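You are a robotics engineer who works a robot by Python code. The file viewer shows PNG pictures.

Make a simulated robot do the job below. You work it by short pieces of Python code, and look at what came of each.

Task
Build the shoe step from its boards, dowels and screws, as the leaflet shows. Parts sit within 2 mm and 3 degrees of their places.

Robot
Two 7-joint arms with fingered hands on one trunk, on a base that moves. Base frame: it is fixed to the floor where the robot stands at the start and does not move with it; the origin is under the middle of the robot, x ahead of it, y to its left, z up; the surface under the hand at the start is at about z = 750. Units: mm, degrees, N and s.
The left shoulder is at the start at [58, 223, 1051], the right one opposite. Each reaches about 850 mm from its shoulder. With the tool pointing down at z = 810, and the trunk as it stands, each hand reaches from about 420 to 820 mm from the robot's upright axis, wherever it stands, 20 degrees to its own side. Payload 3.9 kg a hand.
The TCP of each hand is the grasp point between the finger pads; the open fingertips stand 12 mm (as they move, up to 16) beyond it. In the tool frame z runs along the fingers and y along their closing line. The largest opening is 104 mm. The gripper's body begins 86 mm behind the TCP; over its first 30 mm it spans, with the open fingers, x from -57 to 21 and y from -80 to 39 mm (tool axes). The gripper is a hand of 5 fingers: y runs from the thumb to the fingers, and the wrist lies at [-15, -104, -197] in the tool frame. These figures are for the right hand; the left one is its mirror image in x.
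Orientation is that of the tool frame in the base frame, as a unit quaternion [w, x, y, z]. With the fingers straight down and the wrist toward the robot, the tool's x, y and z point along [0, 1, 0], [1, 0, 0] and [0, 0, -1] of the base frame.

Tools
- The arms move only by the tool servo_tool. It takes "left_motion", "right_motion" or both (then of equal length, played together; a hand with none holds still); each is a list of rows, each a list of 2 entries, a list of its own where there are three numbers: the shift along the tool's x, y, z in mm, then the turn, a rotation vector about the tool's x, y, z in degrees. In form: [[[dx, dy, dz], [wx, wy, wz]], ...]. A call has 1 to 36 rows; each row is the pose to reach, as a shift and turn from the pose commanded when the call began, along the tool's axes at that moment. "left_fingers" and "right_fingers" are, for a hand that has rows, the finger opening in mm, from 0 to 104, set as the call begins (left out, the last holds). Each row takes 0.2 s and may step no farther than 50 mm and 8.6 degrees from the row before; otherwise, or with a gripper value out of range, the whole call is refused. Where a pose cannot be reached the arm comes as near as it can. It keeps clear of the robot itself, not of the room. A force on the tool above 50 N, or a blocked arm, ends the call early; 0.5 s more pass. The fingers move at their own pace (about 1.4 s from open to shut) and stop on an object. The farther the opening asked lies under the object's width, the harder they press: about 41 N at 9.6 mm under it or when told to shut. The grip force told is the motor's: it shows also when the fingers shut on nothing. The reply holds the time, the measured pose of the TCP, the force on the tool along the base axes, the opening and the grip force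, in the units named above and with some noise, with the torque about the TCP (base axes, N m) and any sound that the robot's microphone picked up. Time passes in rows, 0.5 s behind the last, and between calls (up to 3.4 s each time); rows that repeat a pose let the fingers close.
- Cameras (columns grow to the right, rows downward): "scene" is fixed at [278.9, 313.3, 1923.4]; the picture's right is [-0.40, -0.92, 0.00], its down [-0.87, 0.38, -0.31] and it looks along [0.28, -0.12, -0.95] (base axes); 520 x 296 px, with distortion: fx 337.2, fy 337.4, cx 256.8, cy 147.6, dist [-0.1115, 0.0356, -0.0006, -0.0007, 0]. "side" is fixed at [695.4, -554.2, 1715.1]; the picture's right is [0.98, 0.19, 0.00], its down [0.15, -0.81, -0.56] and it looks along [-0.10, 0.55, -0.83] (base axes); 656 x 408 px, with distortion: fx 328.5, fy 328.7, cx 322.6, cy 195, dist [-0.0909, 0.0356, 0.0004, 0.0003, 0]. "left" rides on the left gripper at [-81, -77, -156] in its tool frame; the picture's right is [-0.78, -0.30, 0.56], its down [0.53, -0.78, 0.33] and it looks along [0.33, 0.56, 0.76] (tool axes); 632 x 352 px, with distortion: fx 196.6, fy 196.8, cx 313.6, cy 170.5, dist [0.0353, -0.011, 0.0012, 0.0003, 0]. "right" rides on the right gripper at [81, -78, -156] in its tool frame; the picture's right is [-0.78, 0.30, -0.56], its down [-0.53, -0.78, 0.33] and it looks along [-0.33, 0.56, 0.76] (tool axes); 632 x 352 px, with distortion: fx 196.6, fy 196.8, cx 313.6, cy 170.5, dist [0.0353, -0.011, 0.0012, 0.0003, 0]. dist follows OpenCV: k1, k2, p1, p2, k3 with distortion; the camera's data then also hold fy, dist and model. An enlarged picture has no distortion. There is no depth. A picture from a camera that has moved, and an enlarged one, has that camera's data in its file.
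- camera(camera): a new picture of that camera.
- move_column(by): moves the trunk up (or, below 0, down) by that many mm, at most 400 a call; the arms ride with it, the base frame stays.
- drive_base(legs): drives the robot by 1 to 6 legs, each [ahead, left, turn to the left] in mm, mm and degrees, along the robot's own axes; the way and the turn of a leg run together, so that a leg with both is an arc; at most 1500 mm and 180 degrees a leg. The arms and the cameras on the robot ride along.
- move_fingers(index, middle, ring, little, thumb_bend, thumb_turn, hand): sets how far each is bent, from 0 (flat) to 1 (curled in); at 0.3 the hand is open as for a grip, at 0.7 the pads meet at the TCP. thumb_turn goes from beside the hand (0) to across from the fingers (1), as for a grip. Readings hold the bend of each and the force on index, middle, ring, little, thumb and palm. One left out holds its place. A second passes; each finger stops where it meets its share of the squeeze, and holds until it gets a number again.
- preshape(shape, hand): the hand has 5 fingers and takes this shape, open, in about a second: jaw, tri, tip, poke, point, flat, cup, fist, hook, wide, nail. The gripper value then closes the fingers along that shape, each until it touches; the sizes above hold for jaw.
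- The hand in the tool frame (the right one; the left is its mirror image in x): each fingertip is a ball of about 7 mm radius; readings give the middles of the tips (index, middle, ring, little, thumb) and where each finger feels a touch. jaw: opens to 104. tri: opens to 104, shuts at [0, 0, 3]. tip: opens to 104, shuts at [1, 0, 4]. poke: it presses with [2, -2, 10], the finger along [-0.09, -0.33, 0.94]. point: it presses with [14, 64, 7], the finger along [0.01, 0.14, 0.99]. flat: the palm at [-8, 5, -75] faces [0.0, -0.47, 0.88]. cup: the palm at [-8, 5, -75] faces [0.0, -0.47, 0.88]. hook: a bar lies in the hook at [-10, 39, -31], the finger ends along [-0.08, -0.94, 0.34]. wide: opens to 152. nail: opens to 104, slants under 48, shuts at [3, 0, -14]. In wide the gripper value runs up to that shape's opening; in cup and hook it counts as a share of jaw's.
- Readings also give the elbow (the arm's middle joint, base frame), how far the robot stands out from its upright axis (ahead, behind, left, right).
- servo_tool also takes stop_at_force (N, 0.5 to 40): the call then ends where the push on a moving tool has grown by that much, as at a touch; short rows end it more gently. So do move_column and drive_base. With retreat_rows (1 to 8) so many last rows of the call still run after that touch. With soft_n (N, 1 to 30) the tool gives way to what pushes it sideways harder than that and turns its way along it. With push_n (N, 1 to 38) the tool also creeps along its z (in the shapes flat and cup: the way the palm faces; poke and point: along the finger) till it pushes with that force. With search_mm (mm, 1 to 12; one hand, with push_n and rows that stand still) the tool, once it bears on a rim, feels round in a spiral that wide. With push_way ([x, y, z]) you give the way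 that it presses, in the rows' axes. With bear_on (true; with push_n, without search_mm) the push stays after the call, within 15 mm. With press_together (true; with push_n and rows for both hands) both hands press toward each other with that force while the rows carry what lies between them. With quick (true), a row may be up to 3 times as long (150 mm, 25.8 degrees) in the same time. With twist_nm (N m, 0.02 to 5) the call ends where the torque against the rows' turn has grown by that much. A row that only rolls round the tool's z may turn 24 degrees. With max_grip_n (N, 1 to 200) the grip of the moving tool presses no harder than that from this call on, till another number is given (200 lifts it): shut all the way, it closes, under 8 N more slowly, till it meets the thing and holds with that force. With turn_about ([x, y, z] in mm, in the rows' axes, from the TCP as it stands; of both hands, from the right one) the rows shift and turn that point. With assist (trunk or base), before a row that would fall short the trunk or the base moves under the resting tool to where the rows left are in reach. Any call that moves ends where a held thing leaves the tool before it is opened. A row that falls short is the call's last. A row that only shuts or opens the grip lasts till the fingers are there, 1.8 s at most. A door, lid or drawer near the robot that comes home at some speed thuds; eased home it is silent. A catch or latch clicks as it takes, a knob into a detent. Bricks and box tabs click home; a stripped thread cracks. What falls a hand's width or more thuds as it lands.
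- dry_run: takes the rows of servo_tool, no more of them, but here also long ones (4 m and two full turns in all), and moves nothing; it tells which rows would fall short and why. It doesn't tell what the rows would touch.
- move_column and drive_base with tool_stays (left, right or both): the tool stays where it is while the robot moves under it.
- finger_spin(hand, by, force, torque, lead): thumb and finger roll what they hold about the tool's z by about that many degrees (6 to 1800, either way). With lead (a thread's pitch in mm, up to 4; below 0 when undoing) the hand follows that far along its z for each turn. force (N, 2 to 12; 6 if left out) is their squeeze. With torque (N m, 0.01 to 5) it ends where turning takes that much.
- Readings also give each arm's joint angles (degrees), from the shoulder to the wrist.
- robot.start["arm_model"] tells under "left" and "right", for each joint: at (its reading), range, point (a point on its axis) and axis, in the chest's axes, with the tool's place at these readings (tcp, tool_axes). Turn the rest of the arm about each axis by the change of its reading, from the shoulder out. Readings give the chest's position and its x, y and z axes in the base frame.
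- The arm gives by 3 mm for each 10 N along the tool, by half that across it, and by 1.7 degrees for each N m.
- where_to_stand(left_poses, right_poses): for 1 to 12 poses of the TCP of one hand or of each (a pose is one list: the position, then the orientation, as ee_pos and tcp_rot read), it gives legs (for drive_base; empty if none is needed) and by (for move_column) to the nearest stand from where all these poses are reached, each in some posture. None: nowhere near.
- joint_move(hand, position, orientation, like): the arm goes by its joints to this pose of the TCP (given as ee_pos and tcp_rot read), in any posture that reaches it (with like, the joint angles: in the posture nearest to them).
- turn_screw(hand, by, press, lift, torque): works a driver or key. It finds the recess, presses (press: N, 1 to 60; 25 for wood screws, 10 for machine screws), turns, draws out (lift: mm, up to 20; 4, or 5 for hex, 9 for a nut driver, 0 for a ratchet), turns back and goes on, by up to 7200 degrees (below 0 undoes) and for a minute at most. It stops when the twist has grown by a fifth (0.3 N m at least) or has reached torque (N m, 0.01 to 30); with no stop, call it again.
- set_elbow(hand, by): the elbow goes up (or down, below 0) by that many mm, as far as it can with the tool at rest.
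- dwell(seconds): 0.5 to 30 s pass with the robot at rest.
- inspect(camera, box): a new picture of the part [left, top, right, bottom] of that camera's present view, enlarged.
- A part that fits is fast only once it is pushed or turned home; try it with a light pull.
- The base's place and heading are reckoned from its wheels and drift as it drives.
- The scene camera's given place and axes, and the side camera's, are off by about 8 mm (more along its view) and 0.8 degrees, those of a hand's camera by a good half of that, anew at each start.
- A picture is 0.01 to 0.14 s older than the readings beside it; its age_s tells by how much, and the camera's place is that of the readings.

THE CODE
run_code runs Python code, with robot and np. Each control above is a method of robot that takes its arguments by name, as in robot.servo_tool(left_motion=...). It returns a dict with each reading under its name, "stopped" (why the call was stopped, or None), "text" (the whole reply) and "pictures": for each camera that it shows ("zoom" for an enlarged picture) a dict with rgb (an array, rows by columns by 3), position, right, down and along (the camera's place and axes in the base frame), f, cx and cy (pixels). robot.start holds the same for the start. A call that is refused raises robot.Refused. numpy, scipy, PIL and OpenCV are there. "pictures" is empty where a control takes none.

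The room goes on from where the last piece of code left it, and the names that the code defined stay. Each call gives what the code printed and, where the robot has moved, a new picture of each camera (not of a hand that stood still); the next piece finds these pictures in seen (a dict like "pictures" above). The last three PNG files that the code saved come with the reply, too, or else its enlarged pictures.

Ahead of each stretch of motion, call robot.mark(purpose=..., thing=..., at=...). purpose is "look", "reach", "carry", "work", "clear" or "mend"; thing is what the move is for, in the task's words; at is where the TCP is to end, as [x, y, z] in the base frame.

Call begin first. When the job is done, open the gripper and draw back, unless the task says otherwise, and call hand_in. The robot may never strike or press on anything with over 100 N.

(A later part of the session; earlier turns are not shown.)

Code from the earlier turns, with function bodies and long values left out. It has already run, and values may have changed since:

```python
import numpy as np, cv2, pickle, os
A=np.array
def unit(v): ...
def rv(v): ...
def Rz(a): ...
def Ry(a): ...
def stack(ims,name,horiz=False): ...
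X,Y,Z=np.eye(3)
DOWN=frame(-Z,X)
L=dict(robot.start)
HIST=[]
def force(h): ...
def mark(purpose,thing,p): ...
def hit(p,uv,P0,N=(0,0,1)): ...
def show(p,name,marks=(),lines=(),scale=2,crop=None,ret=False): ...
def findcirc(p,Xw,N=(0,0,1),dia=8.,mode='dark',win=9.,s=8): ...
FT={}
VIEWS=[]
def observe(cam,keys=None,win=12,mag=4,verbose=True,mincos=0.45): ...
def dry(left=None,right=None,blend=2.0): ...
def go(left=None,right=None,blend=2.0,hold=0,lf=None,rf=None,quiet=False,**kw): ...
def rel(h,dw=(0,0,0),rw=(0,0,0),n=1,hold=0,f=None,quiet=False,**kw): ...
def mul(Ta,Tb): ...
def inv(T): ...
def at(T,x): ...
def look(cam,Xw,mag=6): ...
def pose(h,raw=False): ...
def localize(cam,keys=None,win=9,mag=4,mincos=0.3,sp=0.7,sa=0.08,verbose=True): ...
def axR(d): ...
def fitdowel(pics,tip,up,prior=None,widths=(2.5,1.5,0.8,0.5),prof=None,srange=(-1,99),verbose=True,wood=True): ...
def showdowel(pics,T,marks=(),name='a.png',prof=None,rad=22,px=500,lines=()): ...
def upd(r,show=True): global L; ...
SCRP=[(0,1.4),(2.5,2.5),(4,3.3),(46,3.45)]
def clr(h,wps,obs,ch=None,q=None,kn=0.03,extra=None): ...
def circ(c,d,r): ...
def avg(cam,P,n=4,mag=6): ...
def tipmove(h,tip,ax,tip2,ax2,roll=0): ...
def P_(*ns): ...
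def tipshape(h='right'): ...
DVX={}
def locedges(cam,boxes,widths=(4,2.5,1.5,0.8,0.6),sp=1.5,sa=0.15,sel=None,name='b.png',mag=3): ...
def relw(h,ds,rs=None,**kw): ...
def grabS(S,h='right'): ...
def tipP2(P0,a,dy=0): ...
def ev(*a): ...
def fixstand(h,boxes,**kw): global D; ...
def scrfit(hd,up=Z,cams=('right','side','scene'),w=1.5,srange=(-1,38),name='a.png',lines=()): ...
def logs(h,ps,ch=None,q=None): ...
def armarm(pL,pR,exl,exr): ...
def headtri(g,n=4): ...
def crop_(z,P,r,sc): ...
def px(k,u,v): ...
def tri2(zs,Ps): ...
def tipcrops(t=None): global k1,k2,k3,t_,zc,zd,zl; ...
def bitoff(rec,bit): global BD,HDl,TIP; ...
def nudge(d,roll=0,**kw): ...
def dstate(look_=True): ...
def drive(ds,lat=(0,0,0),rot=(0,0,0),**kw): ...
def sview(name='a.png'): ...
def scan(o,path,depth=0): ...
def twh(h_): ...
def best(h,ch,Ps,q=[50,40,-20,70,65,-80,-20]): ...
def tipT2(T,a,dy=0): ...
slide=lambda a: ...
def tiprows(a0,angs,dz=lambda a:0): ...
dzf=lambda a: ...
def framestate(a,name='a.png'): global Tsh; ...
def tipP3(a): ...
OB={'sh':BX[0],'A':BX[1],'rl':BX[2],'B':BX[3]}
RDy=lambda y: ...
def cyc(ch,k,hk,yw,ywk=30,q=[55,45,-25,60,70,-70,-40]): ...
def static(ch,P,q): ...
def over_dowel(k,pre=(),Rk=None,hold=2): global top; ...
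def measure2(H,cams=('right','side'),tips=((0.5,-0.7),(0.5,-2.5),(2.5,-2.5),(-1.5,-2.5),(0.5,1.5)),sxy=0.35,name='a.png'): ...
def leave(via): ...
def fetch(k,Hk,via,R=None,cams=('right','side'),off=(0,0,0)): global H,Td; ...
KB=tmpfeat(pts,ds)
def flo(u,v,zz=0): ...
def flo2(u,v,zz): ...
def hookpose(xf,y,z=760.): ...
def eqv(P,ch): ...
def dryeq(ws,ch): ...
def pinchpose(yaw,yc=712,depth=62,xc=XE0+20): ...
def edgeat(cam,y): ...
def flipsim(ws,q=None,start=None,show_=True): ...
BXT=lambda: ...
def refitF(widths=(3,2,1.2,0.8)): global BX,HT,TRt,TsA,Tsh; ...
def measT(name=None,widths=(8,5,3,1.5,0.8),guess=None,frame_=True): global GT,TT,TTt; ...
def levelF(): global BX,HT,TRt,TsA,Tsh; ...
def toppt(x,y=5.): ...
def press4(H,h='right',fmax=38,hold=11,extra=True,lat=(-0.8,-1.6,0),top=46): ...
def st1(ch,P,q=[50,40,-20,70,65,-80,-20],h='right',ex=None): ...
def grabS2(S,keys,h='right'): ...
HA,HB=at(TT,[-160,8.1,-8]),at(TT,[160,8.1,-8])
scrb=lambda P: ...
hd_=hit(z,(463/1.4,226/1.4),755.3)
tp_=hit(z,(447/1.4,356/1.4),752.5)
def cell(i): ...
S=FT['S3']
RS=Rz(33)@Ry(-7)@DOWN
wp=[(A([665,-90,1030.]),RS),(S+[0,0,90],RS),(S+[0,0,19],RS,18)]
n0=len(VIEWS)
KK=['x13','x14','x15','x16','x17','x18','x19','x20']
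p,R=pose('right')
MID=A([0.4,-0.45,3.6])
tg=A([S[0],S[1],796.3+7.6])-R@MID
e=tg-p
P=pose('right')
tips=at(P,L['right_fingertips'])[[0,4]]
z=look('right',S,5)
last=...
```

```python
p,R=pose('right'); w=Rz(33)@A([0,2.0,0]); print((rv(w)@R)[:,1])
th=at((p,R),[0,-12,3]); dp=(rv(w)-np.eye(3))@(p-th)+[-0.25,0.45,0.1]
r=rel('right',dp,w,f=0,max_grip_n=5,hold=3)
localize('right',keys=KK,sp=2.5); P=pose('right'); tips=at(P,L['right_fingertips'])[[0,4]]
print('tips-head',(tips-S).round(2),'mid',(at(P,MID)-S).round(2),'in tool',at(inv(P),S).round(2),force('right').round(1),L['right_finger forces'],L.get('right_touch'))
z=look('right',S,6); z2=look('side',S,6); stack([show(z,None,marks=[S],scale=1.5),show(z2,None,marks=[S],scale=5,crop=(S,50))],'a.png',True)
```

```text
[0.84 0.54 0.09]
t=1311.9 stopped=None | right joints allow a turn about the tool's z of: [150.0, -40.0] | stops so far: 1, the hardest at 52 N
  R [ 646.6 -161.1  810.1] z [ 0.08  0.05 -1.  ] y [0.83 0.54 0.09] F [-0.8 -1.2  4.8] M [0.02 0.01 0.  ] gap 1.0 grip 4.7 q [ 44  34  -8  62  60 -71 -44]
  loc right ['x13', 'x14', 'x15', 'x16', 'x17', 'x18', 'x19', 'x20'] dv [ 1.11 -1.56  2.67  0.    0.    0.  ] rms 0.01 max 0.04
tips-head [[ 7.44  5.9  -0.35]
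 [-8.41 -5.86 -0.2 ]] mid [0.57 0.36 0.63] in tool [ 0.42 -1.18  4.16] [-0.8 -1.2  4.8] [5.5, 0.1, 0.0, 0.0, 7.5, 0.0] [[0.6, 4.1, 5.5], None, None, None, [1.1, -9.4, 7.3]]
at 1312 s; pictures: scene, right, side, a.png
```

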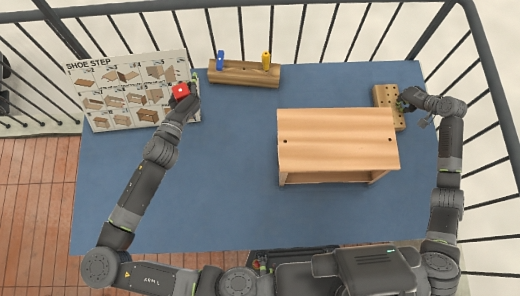

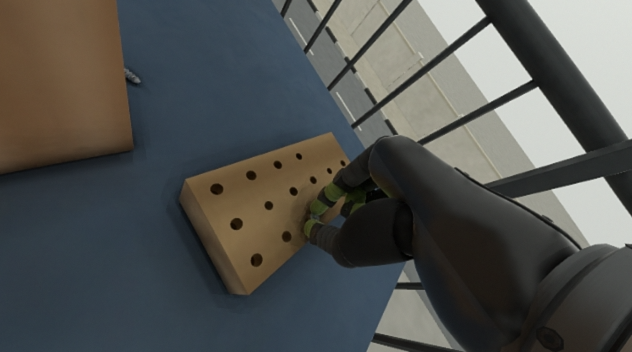

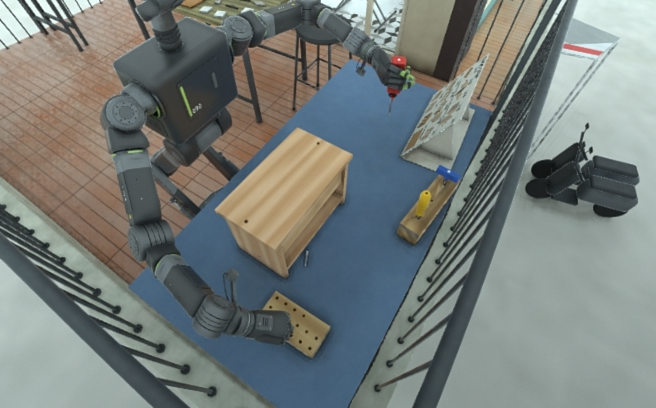

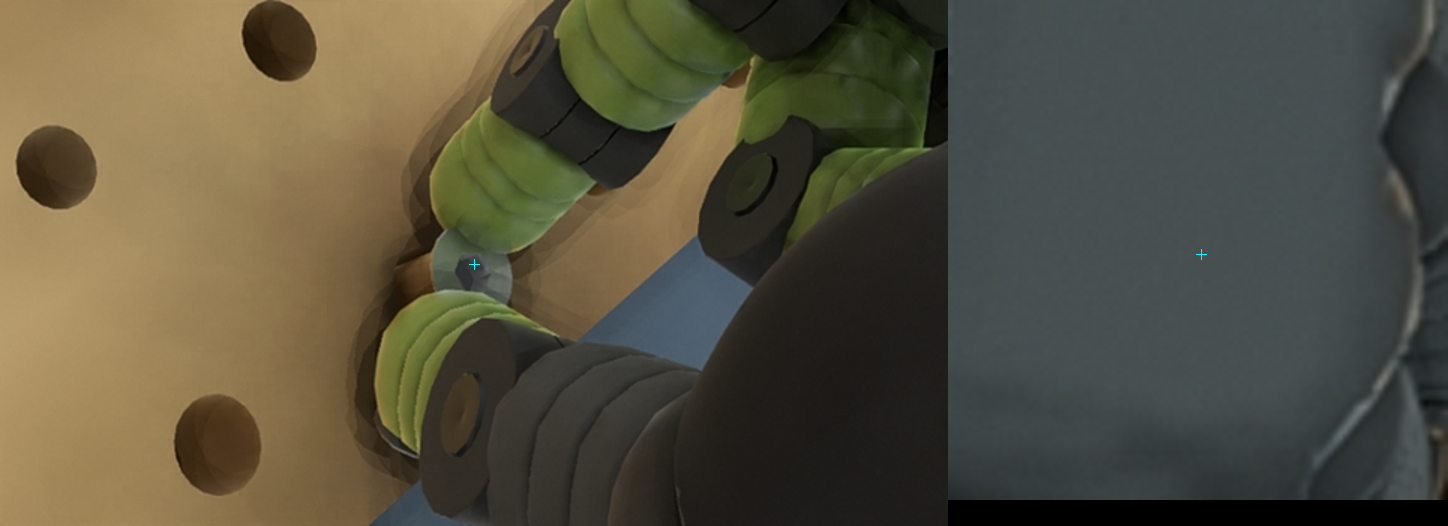

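```python
mark('carry','screw',HA+[0,0,36])
r=relw('right',[(0,0,z_) for z_ in (4,11,19,27,35,43,52,62,70,74)],max_grip_n=3); print(L['right_finger forces'],L.get('right_touch'))
P=pose('right'); Ts=scrfit(at(P,[0.4,-0.6,4.0]),up=Z,cams=('right','side')); GS=mul(inv(P),Ts); print('screw in tool',at(GS,[0,0,50]).round(2),GS[1][:,2].round(3))
```

```text
t=1313.2 stopped=stopped in row 5 (right hand): the held thing left the tool; the commanded pose is now the measured one | right joints allow a turn about the tool's z of: [160.0, -40.0] | stops so far: 1, the hardest at 52 N | stopped in row 5 (right hand): the held thing left the tool; the commanded pose is now the measured one
  R [ 646.  -159.1  822.9] z [ 0.08  0.05 -1.  ] y [0.83 0.54 0.09] F [0.2 0.7 1.1] M [ 0.02  0.02 -0.02] gap 0.0 grip 3.6 q [ 45  34  -8  64  60 -73 -42]
[0.0, 0.1, 0.0, 0.0, 0.0, 0.1] None
dowel tip [ 651.35 -157.92  769.65] up [-0.12 -0.08  0.99] sd [0.31 0.29 1.09 0.79 1.72] [('right', 48, 18), ('side', 9, 5)]
screw in tool [-2.12 -2.19  3.56] [-0.01 -0.05 -1.  ]
at 1313 s; pictures: scene, right, side, a.png
```

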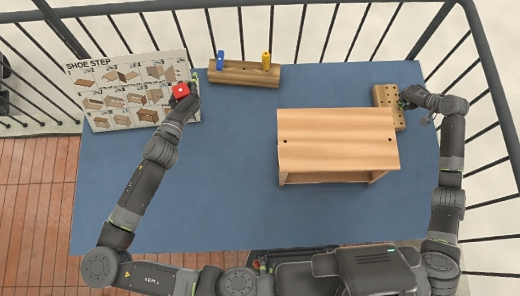

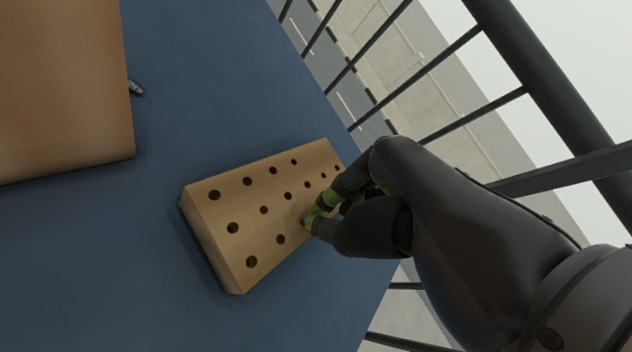

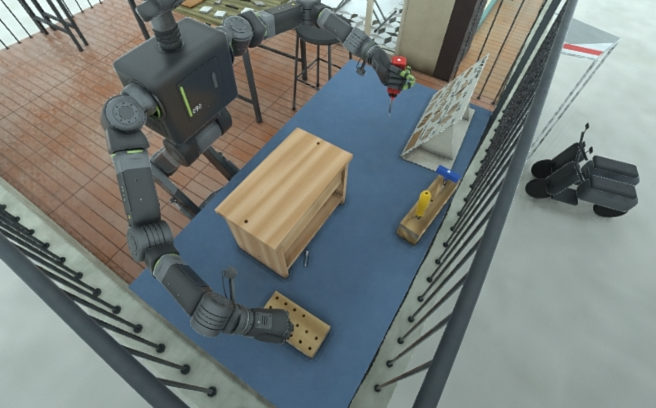

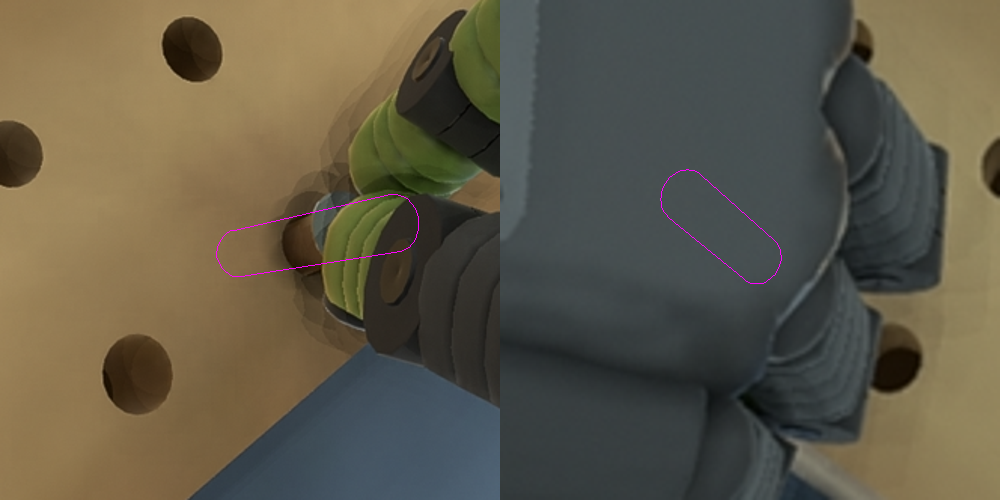

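```python
mark('mend','screw',S+[0,0,-10])
p,R=pose('right'); RS=RDy(33)
go(right=[(A([S[0]-3,S[1]-1,838.]),RS,10,4)],blend=1,quiet=True)
r=upd(robot.preshape(shape='nail',hand='right'),False)
p,R=pose('right')
r=go(right=[(p+[0,0,-14],RS,3)],blend=1,hold=2,rf=20,max_grip_n=5)
print(L['right_fingertips'])
n0=len(VIEWS); o=observe('right',['S3']+KB,win=9,mincos=0.3); del VIEWS[n0:]
localize('right',keys=KK,sp=2.5); P=pose('right'); tips=at(P,L['right_fingertips'])[[0,4]]
print('tips-head',(tips-S).round(2)); z=look('right',S+[0,0,15],4); show(z,'a.png',marks=[S]+list(tips),scale=2)
```

```text
t=1317.5 stopped=None | right joints allow a turn about the tool's z of: [150.0, -30.0] | stops so far: 1, the hardest at 52 N
  R [ 645.4 -162.3  824.4] z [-0.01  0.   -1.  ] y [ 0.84  0.55 -0.  ] F [-0.8 -0.5  0.1] M [ 0.   -0.03  0.04] gap 21.5 grip 1.1 q [ 49  34 -12  61  57 -76 -40]
[[2.7, 16.5, -14.5], [-9.7, -3.8, -48.2], [-24.1, -6.6, -55.4], [-35.6, -7.7, -62.1], [2.3, -19.9, -15.1]]
    S3 [-3.51 -0.22  0.  ] d10.0 e0.02;    x13 [-3.46 -0.33  0.  ] d9.0 e0.02;    x14 [-3.43 -0.29  0.  ] d9.0 e0.02;    x15 [-3.45 -0.3   0.  ] d9.0 e0.02;    x16 [-3.5  -0.35  0.  ] d9.0 e0.02;    x17 [-3.5  -0.31  0.  ] d8.0 e0.02;    x18 [-3.48 -0.3   0.  ] d9.0 e0.02;    x19 [-3.56 -0.38  0.  ] d9.0 e0.02;    x20 [-3.63 -0.34  0.  ] d8.0 e0.02;
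  loc right ['x13', 'x14', 'x15', 'x16', 'x17', 'x18', 'x19', 'x20'] dv [ 2.21 -1.53  1.97  0.01  0.02  0.01] rms 0.02 max 0.03
tips-head [[ 12.39   9.53  33.82]
 [-17.9  -10.66  34.54]]
at 1318 s; pictures: scene, right, side, a.png
```

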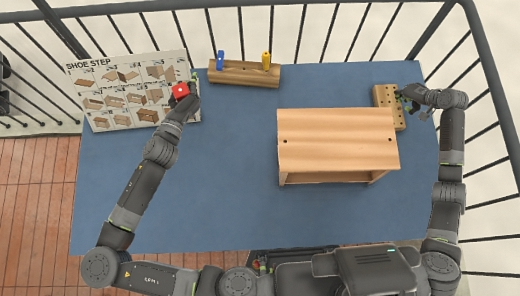

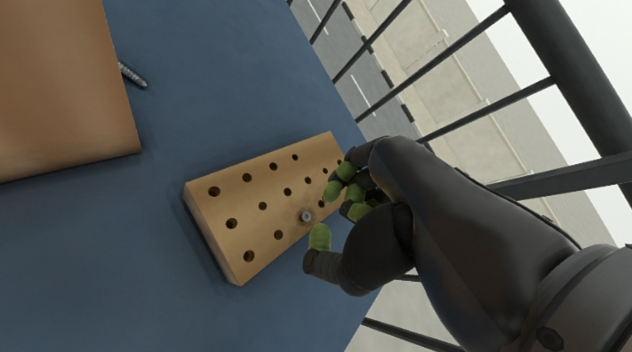

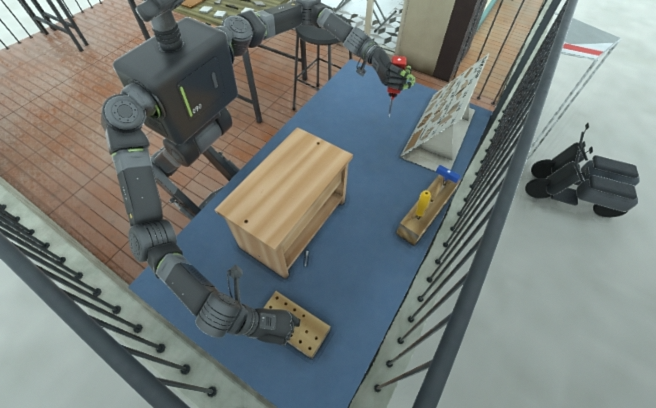

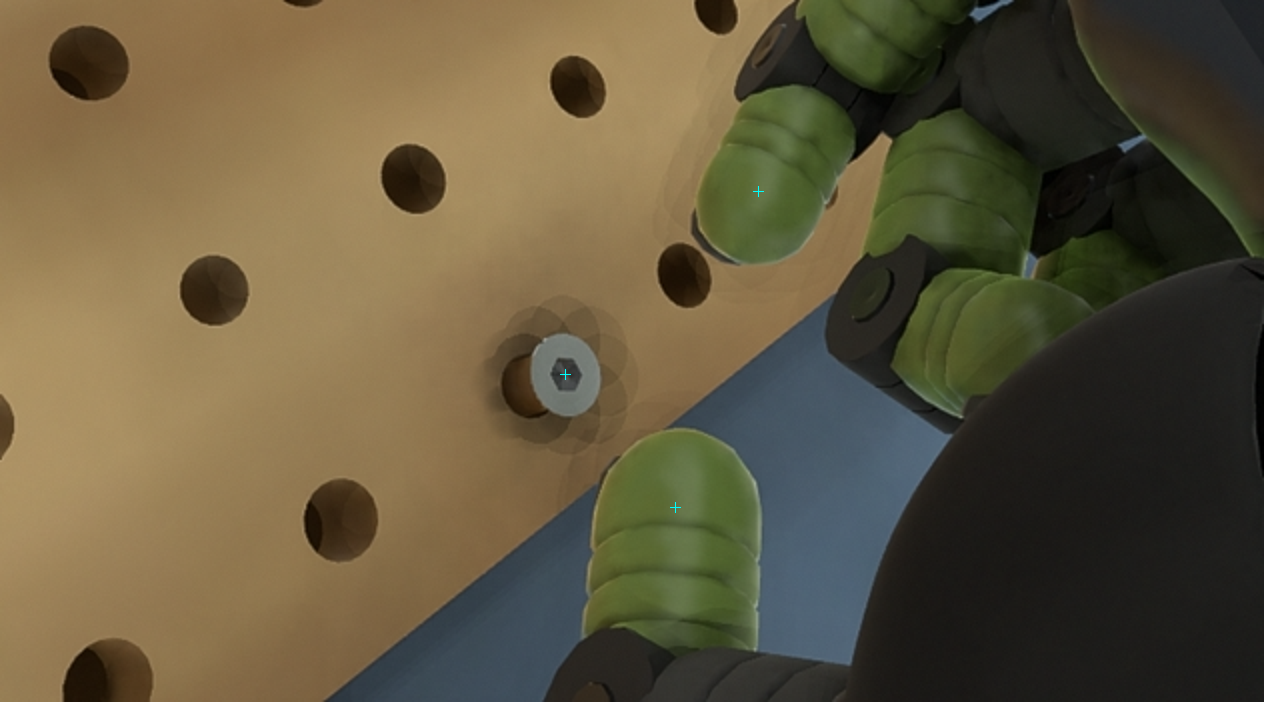

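```python
NP=A([2.8,-1.9,-14.9]); p,R=pose('right'); tg=A([S[0],S[1],796.3+10.5])-RS@NP; e=tg-p; print(e)
go(right=[(p+e*[1,1,0.6],RS,12),(tg,RS,7)],blend=1,quiet=True)
way=[float(v) for v in RS.T@(-Z)]
r=rel('right',n=1,hold=6,push_n=3,push_way=way,quiet=True)
localize('right',keys=KK,sp=2.5); P=pose('right'); tips=at(P,L['right_fingertips'])[[0,4]]
print('tips-head',(tips-S).round(2),'head in tool',at(inv(P),S).round(2),force('right').round(1),L['right_finger forces'],L.get('right_touch'))
z=look('right',S,5); show(z,'a.png',marks=[S]+list(tips),scale=2)
```

```text
[  3.17   0.38 -32.75]
  loc right ['x13', 'x14', 'x15', 'x16', 'x17', 'x18', 'x19', 'x20'] dv [ 2.23 -0.68  1.89  0.01  0.02  0.01] rms 0.01 max 0.03
tips-head [[ 16.7   10.21  -1.82]
 [-13.26  -9.    -2.15]] head in tool [  2.73  -2.47 -16.69] [ 0.3 -0.2  3.1] [2.6, 0.0, 0.0, 0.0, 0.4, 0.0] [[6.0, 13.6, -6.5], None, None, None, [1.7, -18.4, -7.5]]
at 1321 s; pictures: scene, right, side, a.png
```

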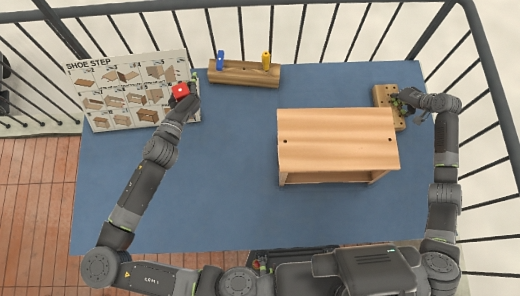

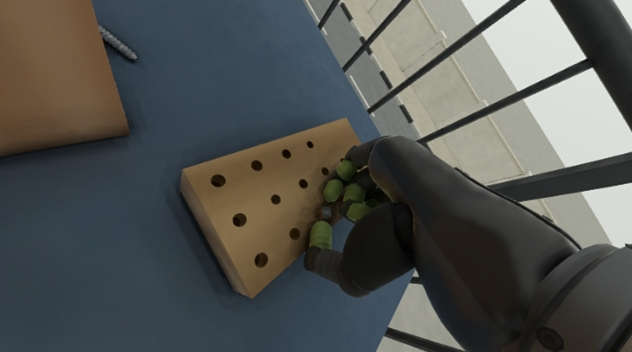

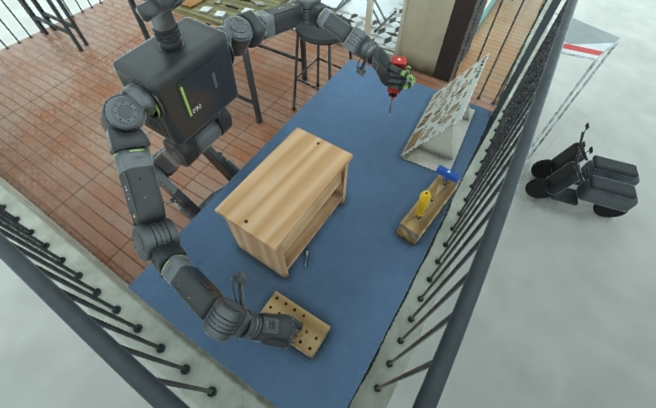

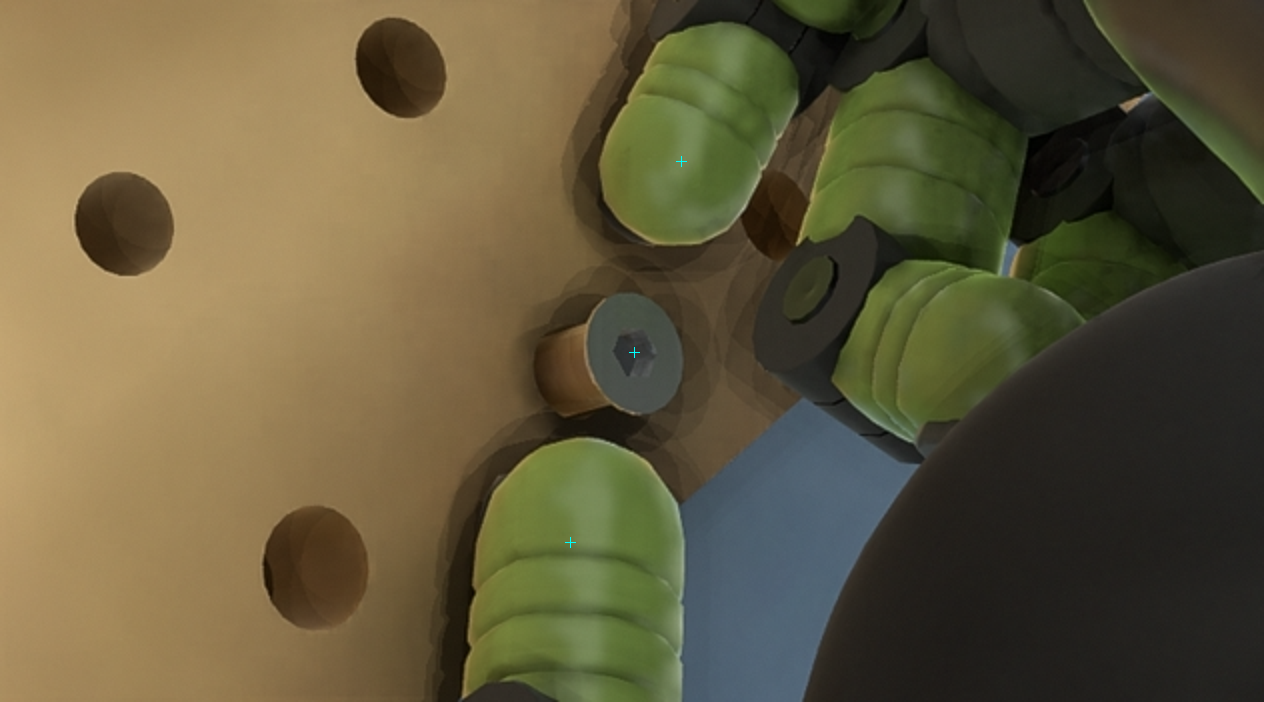

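```python
r=rel('right',n=1,hold=6,f=0,max_grip_n=5,push_n=3,push_way=way)
localize('right',keys=KK,sp=2.5); P=pose('right'); tips=at(P,L['right_fingertips'])[[0,4]]
print('tips-head',(tips-S).round(2),'head in tool',at(inv(P),S).round(2),force('right').round(1),L['right_finger forces'],L.get('right_touch'),L['right_fingertips'])
z=look('right',S,5); show(z,'a.png',marks=[S]+list(tips),scale=2)
```

```text
t=1323.2 stopped=None | right joints allow a turn about the tool's z of: [140.0, -30.0] | stops so far: 1, the hardest at 52 N
  R [ 649.1 -162.1  788.8] z [ 0.   -0.01 -1.  ] y [ 0.84  0.54 -0.  ] F [ 1.2 -0.4  1.9] M [ 0.    0.02 -0.03] gap 4.9 grip 5.5 q [ 48  32 -12  57  57 -72 -44]
  loc right ['x13', 'x14', 'x15', 'x16', 'x17', 'x18', 'x19', 'x20'] dv [ 1.49 -2.16  2.56  0.02  0.01 -0.  ] rms 0.02 max 0.04
tips-head [[ 7.57  7.32 -2.43]
 [-6.94 -5.41 -0.61]] head in tool [  2.46  -2.83 -16.92] [ 1.2 -0.4  1.9] [5.5, 0.0, 0.1, 0.0, 2.7, 0.1] [[5.3, 6.3, -10.8], None, None, None, [2.5, -4.7, -16.3]] [[4.5, 7.5, -14.5], [-8.5, -3.4, -57.4], [-25.1, -6.0, -63.2], [-36.3, -6.2, -69.0], [1.7, -11.6, -16.3]]
at 1323 s; pictures: scene, right, side, a.png
```

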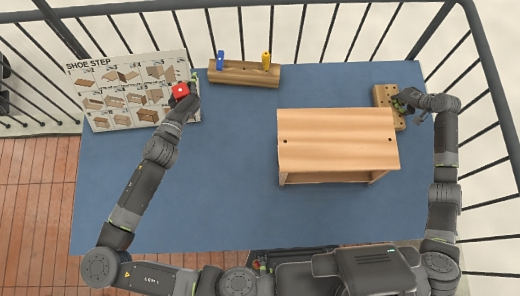

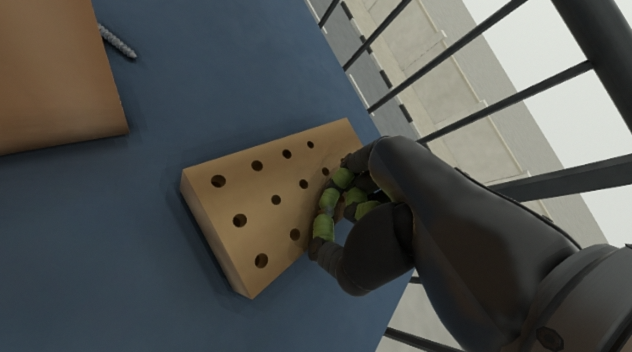

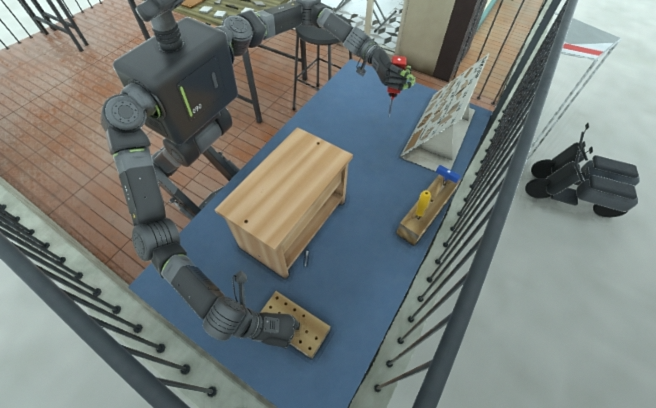

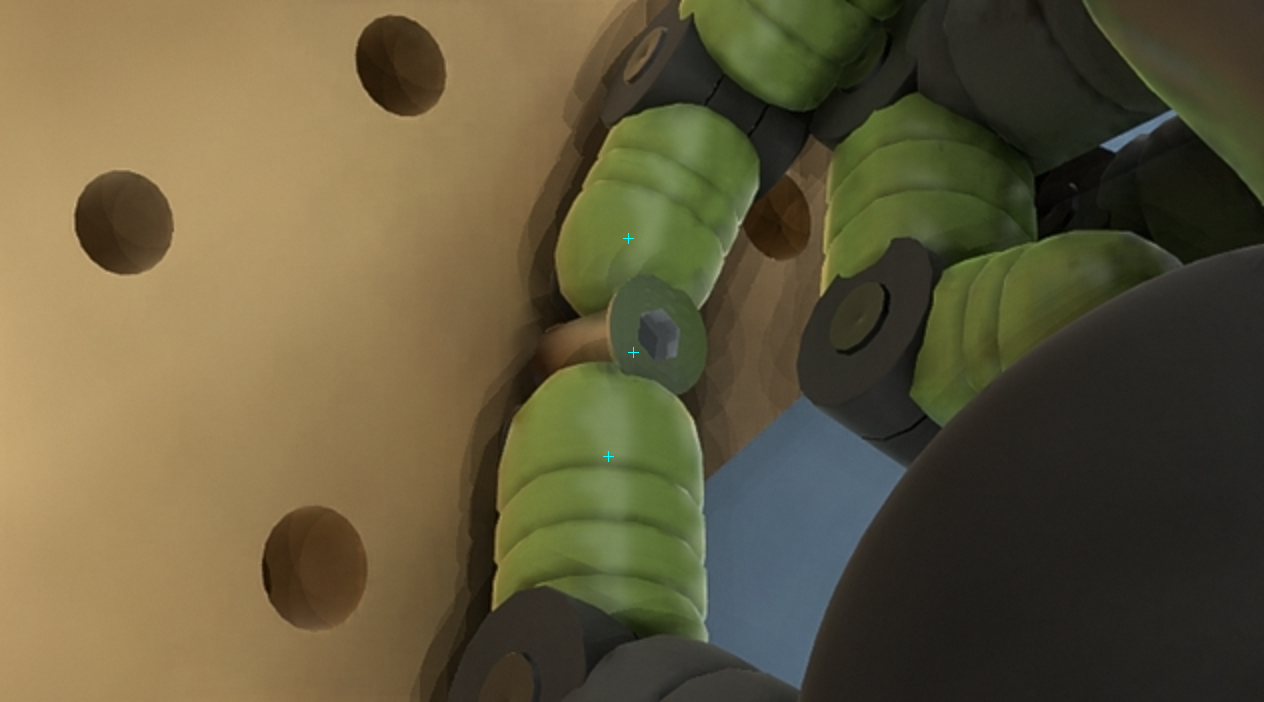

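```python
mark('carry','screw',HA+[0,0,18])
r=relw('right',[(0,0,z_) for z_ in (3,10,18,26,34,42,50,58,66,70)]); print(L['right_finger forces'],L.get('right_touch'))
P=pose('right'); Ts=scrfit(at(P,[2.6,-1.8,-19.5]),up=Z,cams=('right','side')); GS=mul(inv(P),Ts); print('screw in tool',at(GS,[0,0,50]).round(2),GS[1][:,2].round(3))
```

```text
t=1325.6 stopped=None | right joints allow a turn about the tool's z of: [150.0, -40.0] | stops so far: 1, the hardest at 52 N
  R [ 650.8 -162.4  857.1] z [ 0.   -0.01 -1.  ] y [ 0.84  0.55 -0.  ] F [ 0.1 -0.4 -0.5] M [-0.03  0.01  0.01] gap 3.1 grip 5.3 q [ 52  35 -12  62  57 -79 -38]
[3.1, 0.0, 0.0, 0.0, 3.0, 0.0] [[4.1, 2.4, -14.9], None, None, None, [2.6, -4.9, -16.7]]
dowel tip [ 644.4  -162.83  828.93] up [-0.03  0.06  1.  ] sd [0.81 0.28 1.34 0.37 1.52] [('right', 76, 73)]
screw in tool [  6.48  -5.17 -21.7 ] [ 0.06  0.01 -1.  ]
at 1326 s; pictures: scene, right, side, a.png
```

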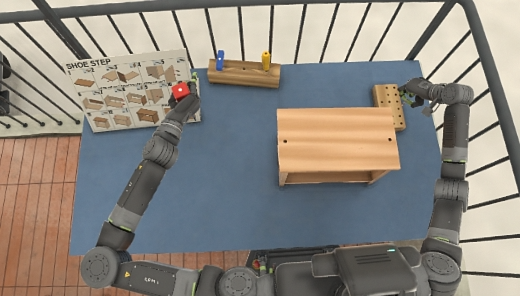

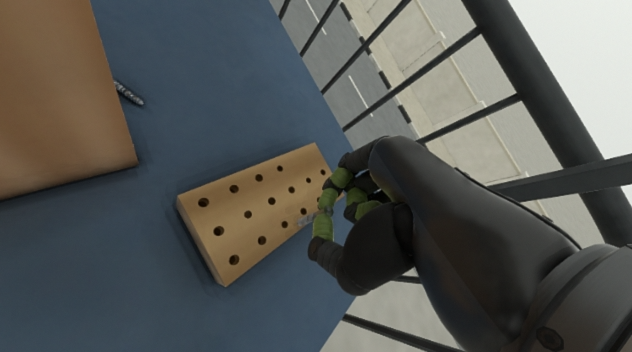

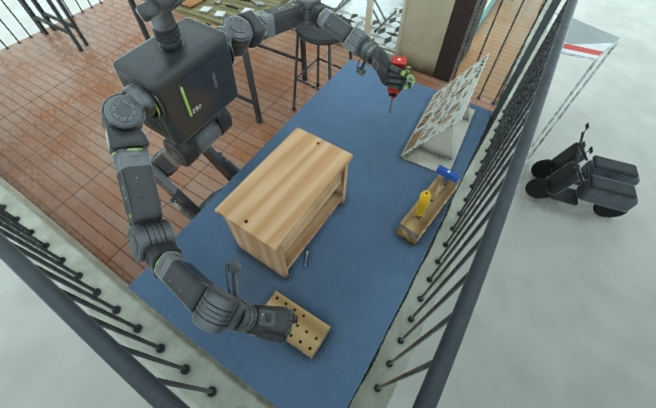

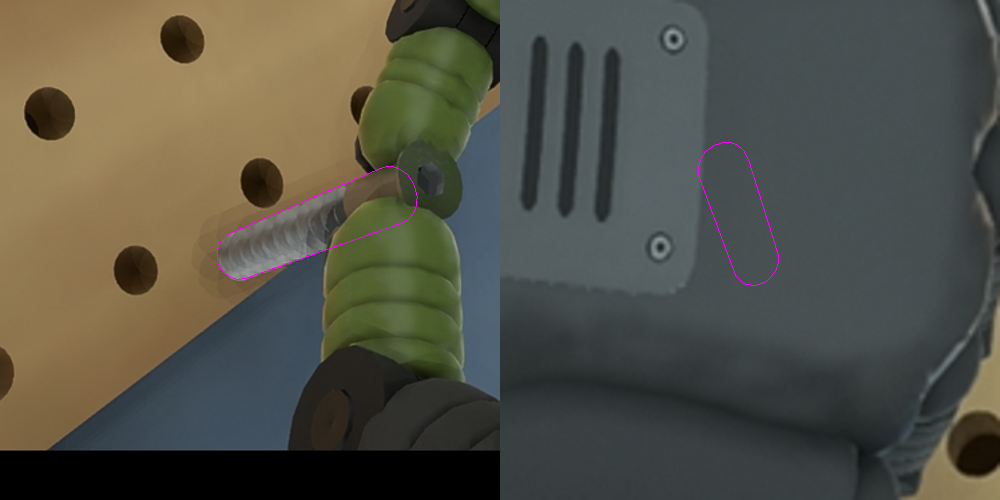

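```python
p,R=pose('right'); RA_=RDy(36)
scrn=lambda P:[(at(P,[3,-1,z_]),5) for z_ in (-5,10,27)]+tipshape()(P)[2:]
wp=[(A([650,-160,960.]),R,30),(A([625,-110,1055.]),R,30),(HA+[25,-50,66],RA_,32),(HA+RA_@A([-3,1,0])+[0,0,43],RA_,14)]
clr('right',wp,OB,extra=scrn); r=dry(right=wp,blend=3)
if 'every row' in r['text']:
    r=go(right=wp,blend=3,hold=1)
    if not r['stopped']:
        locedges('right',BXT(),name=None); P=pose('right'); print(P[0]-pose('right',True)[0])
        Ts=scrfit(at(P,[3.3,-1.2,-20.5]),up=Z,lines=[circ(HA,Z,3.75)]); print((Ts[0]-HA).round(2))
```

```text
err 0.0 marg 19 {'sh': 157, 'A': 27, 'rl': 69, 'B': 55, 'top': 11} rail 98 end [ 89  13 -68 106  61 -88  50]
rows 27 every row is in reach
right fingertips at the last pose, as now bent (base frame): [[556.0, 102.0, 1048.0], [550.0, 87.0, 1091.0], [552.0, 70.0, 1098.0], [555.0, 59.0, 1103.0], [540.0, 96.0, 1049.0]]
t=1332.1 stopped=None | right joints allow a turn about the tool's z of: [130.0, -140.0] | stops so far: 1, the hardest at 52 N
  R [ 475.8  298.5 1033.6] z [-0.  0. -1.] y [ 0.81  0.59 -0.  ] F [0.7 0.9 0.2] M [0.01 0.04 0.03] gap 2.4 grip 5.3 q [ 84  11 -62 106  58 -93  48]
asm [ 366.8   327.03 1180.52] sd [0.06 0.11 0.1  0.03 0.01 0.02] [('right', 0, 0), ('right', 0, 0), ('right', 0, 0), ('right', 0, 0), ('right', 62, 46), ('right', 0, 0), ('right', 64, 62), ('right', 41, 41), ('right', 13, 13)]
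  dv [ 4.15  0.53  2.73 -0.12 -0.53 -0.14]
[ 3.15 -1.79 -0.95]
dowel tip [477.94 295.22 999.56] up [0.05 0.05 1.  ] sd [0.07 0.04 0.09 0.11 0.2 ] [('right', 74, 45), ('side', 93, 41), ('scene', 38, 24)]
[ 4.01 -4.17  9.47]
at 1332 s; pictures: scene, right, side, a.png
```

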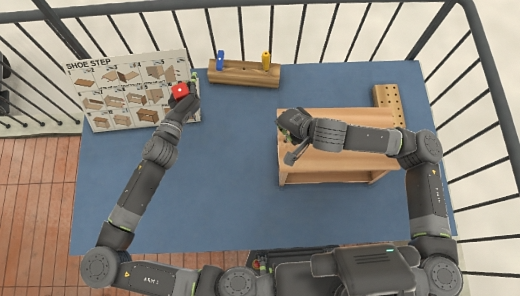

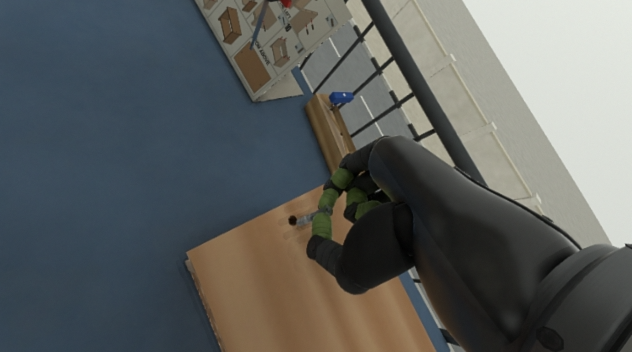

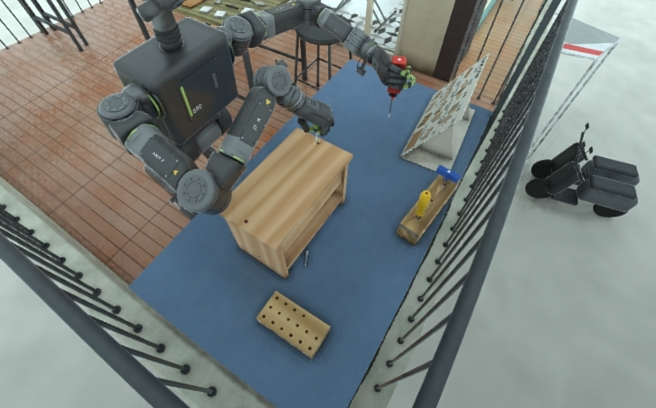

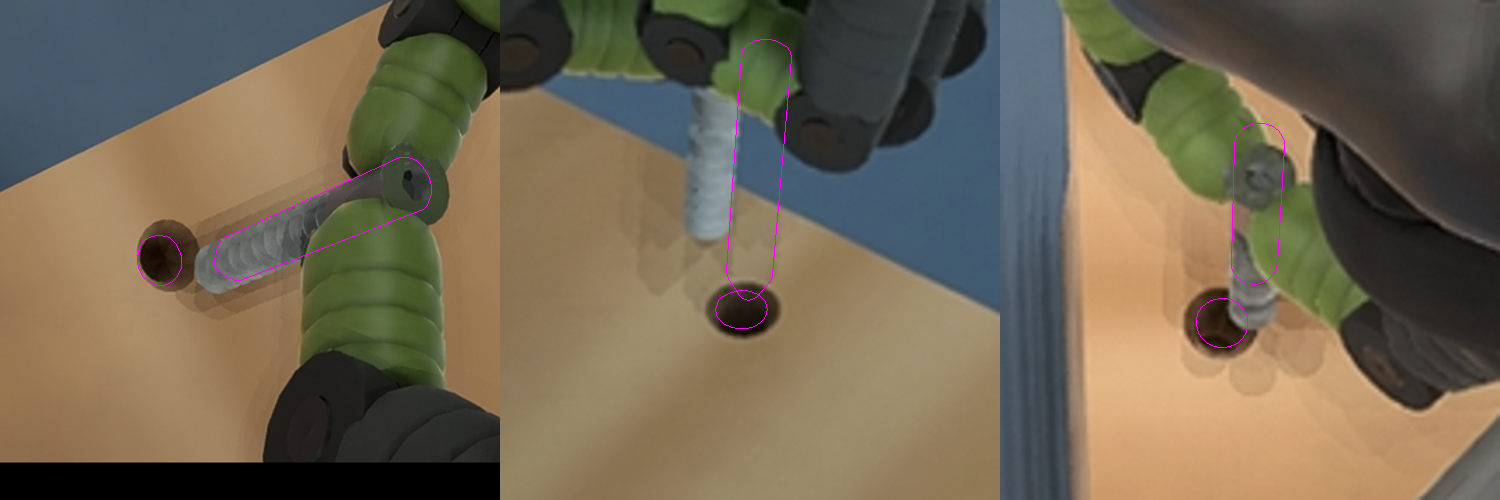

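```python
zs=[avg(c,HA+[0,0,25],3,6) for c in ('side','scene')]
cr=[crop_(zs[0],HA+[0,0,20],50,7),crop_(zs[1],HA+[0,0,20],50,7)]
stack([c[0] for c in cr],'b.png',True)
for z in zs: print(findcirc(z,HA,dia=10.8,win=10)[1:4])
best_=None
for dx in (-4,-1,2):
    Tg=fitdowel(zs,HA+[dx-2,-4,13],unit([0.05,0.05,1]),prof=SCRP,srange=(-1,25),wood=False,widths=(2.5,1.5,0.9,0.6))
showdowel(zs,fitdowel(zs,HA+[-3,-4,13],unit([0.05,0.05,1]),prof=SCRP,srange=(-1,25),wood=False,widths=(2.5,1.5,0.9,0.6)),prof=SCRP,rad=36,lines=[circ(HA,Z,5.4)])
```

```text
(array([474.02, 299.35, 990.09]), np.float64(10.71378306756679), 0.04236744580737698)
(array([474.42, 299.13, 990.09]), np.float64(10.784895833333332), 0.47970178853662643)
dowel tip [ 469.15  296.93 1004.74] up [0.09 0.01 1.  ] sd [0.08 0.07 0.16 0.33 0.35] [('side', 66, 55), ('scene', 40, 35)]
dowel tip [ 469.36  297.08 1004.38] up [0.08 0.   1.  ] sd [0.06 0.07 0.13 0.3  0.29] [('side', 66, 54), ('scene', 39, 32)]
dowel tip [ 473.84  295.64 1003.97] up [-0.08  0.06  0.99] sd [0.08 0.09 0.14 0.56 0.49] [('side', 71, 25), ('scene', 27, 19)]
dowel tip [ 469.36  297.08 1004.38] up [0.08 0.   1.  ] sd [0.06 0.07 0.13 0.3  0.29] [('side', 66, 54), ('scene', 39, 32)]
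at 1332 s; pictures: b.png, a.png
```

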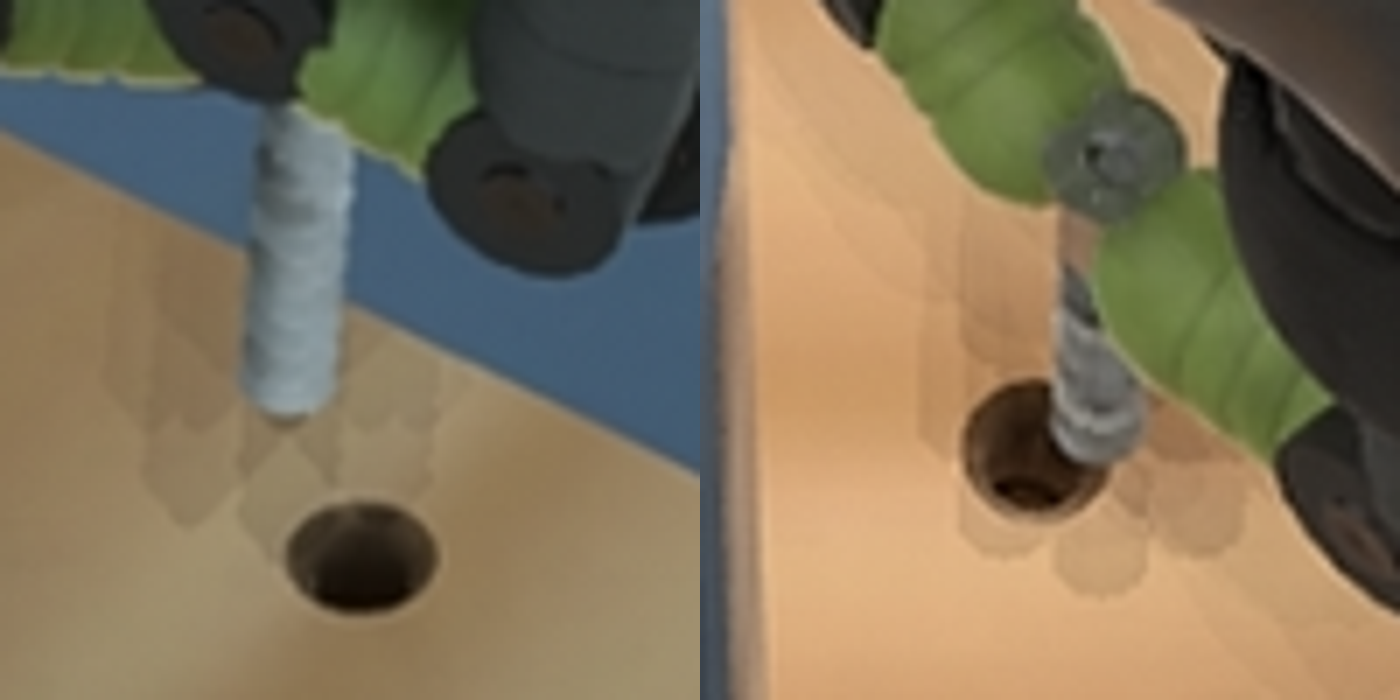

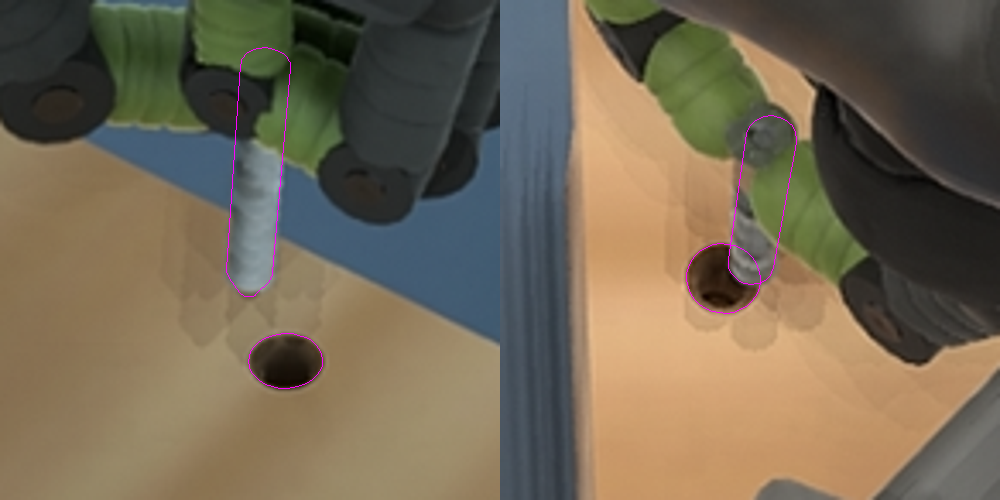

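```python
Ts=fitdowel(zs,HA+[-4.5,-2.3,14.3],unit([0.08,0.03,1]),prof=SCRP,srange=(-1,25),wood=False,widths=(1.2,0.8,0.6))
hd=hit(zs[1],px(cr[1][1],414,155),Ts[0][2]+49.8); up=unit(hd-Ts[0]); print(hd,up)
DVX[('right',L['time_s'])]=np.zeros(6)
P=pose('right'); print('head in tool',at(inv(P),hd))
tg=tipmove('right',Ts[0],up,HA+[0,0,4],Z); GS=mul(inv(P),(Ts[0],axR(up)))
r=go(right=[(tg[0]+[0,0,3],tg[1],5,2.5),(tg[0],tg[1],4)],blend=1,hold=1)
Tg=mul(pose('right'),GS); zs=[avg(c,HA+[0,0,25],3,6) for c in ('side','scene')]
Ts=fitdowel(zs,Tg[0],Tg[1][:,2],prof=SCRP,srange=(-1,25),wood=False,widths=(1.8,1.2,0.8,0.6)); showdowel(zs,Ts,prof=SCRP,rad=36,lines=[circ(HA,Z,5.4)]); print(Tg[0]-HA,Ts[0]-HA)
```

```text
dowel tip [ 469.32  297.09 1004.73] up [0.09 0.   1.  ] sd [0.06 0.06 0.14 0.38 0.32] [('side', 66, 53), ('scene', 40, 33)]
[ 472.4   299.05 1054.53] [0.06 0.04 1.  ]
head in tool [  2.53  -2.42 -20.94]
t=1333.2 stopped=None | right joints allow a turn about the tool's z of: [140.0, -180.0] | stops so far: 1, the hardest at 52 N
  R [ 480.4  299.9 1023.1] z [ 0.06  0.04 -1.  ] y [0.81 0.59 0.07] F [ 0.4 -0.  -0.3] M [-0.03  0.02  0.01] gap 2.2 grip 4.8 q [ 82  13 -64 109  52 -90  49]
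dowel tip [473.79 298.09 994.01] up [0.11 0.03 0.99] sd [0.06 0.07 0.1  0.37 0.29] [('side', 66, 38), ('scene', 39, 29)]
[1.86 0.22 3.76] [-0.15 -1.31  3.92]
at 1333 s; pictures: scene, right, side, a.png
```

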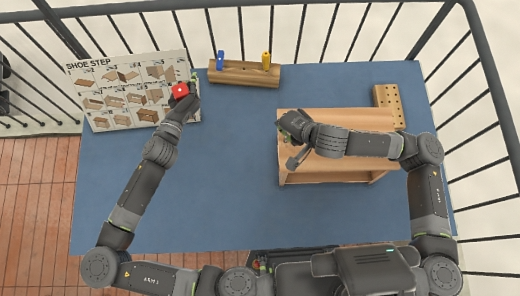

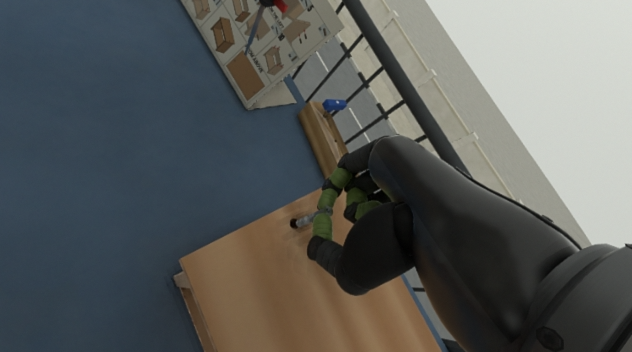

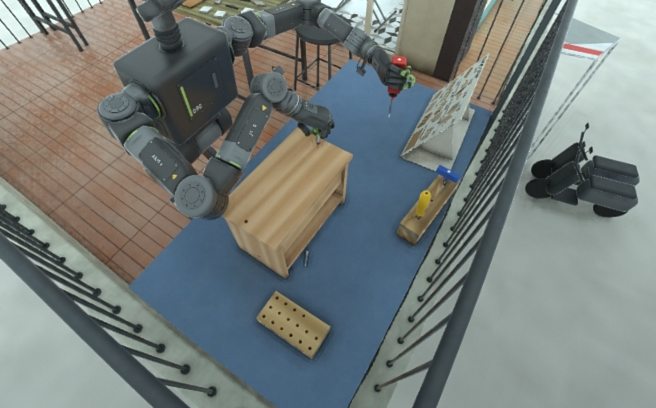

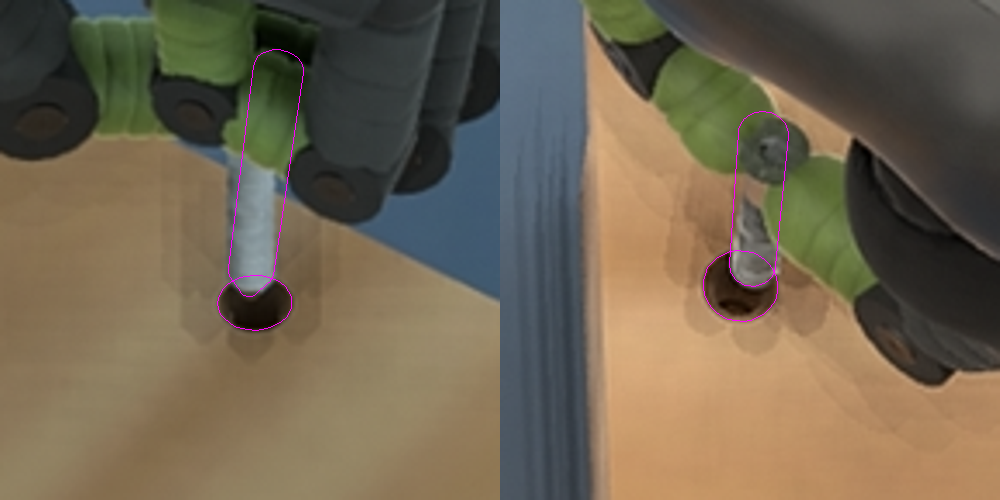

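```python
r=relw('right',[(0.1,1.1,-d) for d in (1,4,8,12,16,19,21,22.5)],stop_at_force=2.0); print(L['right_finger forces'])
zs=[avg(c,HA+[0,0,20],2,6) for c in ('side','scene')]
stack([show(z,None,crop=(HA+[0,0,20],55),scale=5,lines=[circ(HA,Z,5.4),[HA,HA+[0,0,31]]]) for z in zs],'a.png',True); print(at(mul(pose('right'),GS),[0,0,0])-HA)
```

```text
t=1335.3 stopped=None | right joints allow a turn about the tool's z of: [140.0, -190.0] | stops so far: 1, the hardest at 52 N
  R [ 479.5  299.6 1001.9] z [ 0.06  0.04 -1.  ] y [0.81 0.59 0.08] F [ 0.3 -0.3  0.6] M [ 0.03 -0.01 -0.03] gap 2.2 grip 5.2 q [ 79  13 -65 110  50 -89  49]
[4.2, 0.0, 0.0, 0.1, 4.1, 0.1]
[  1.01  -0.07 -17.46]
at 1335 s; pictures: scene, right, side, a.png
```

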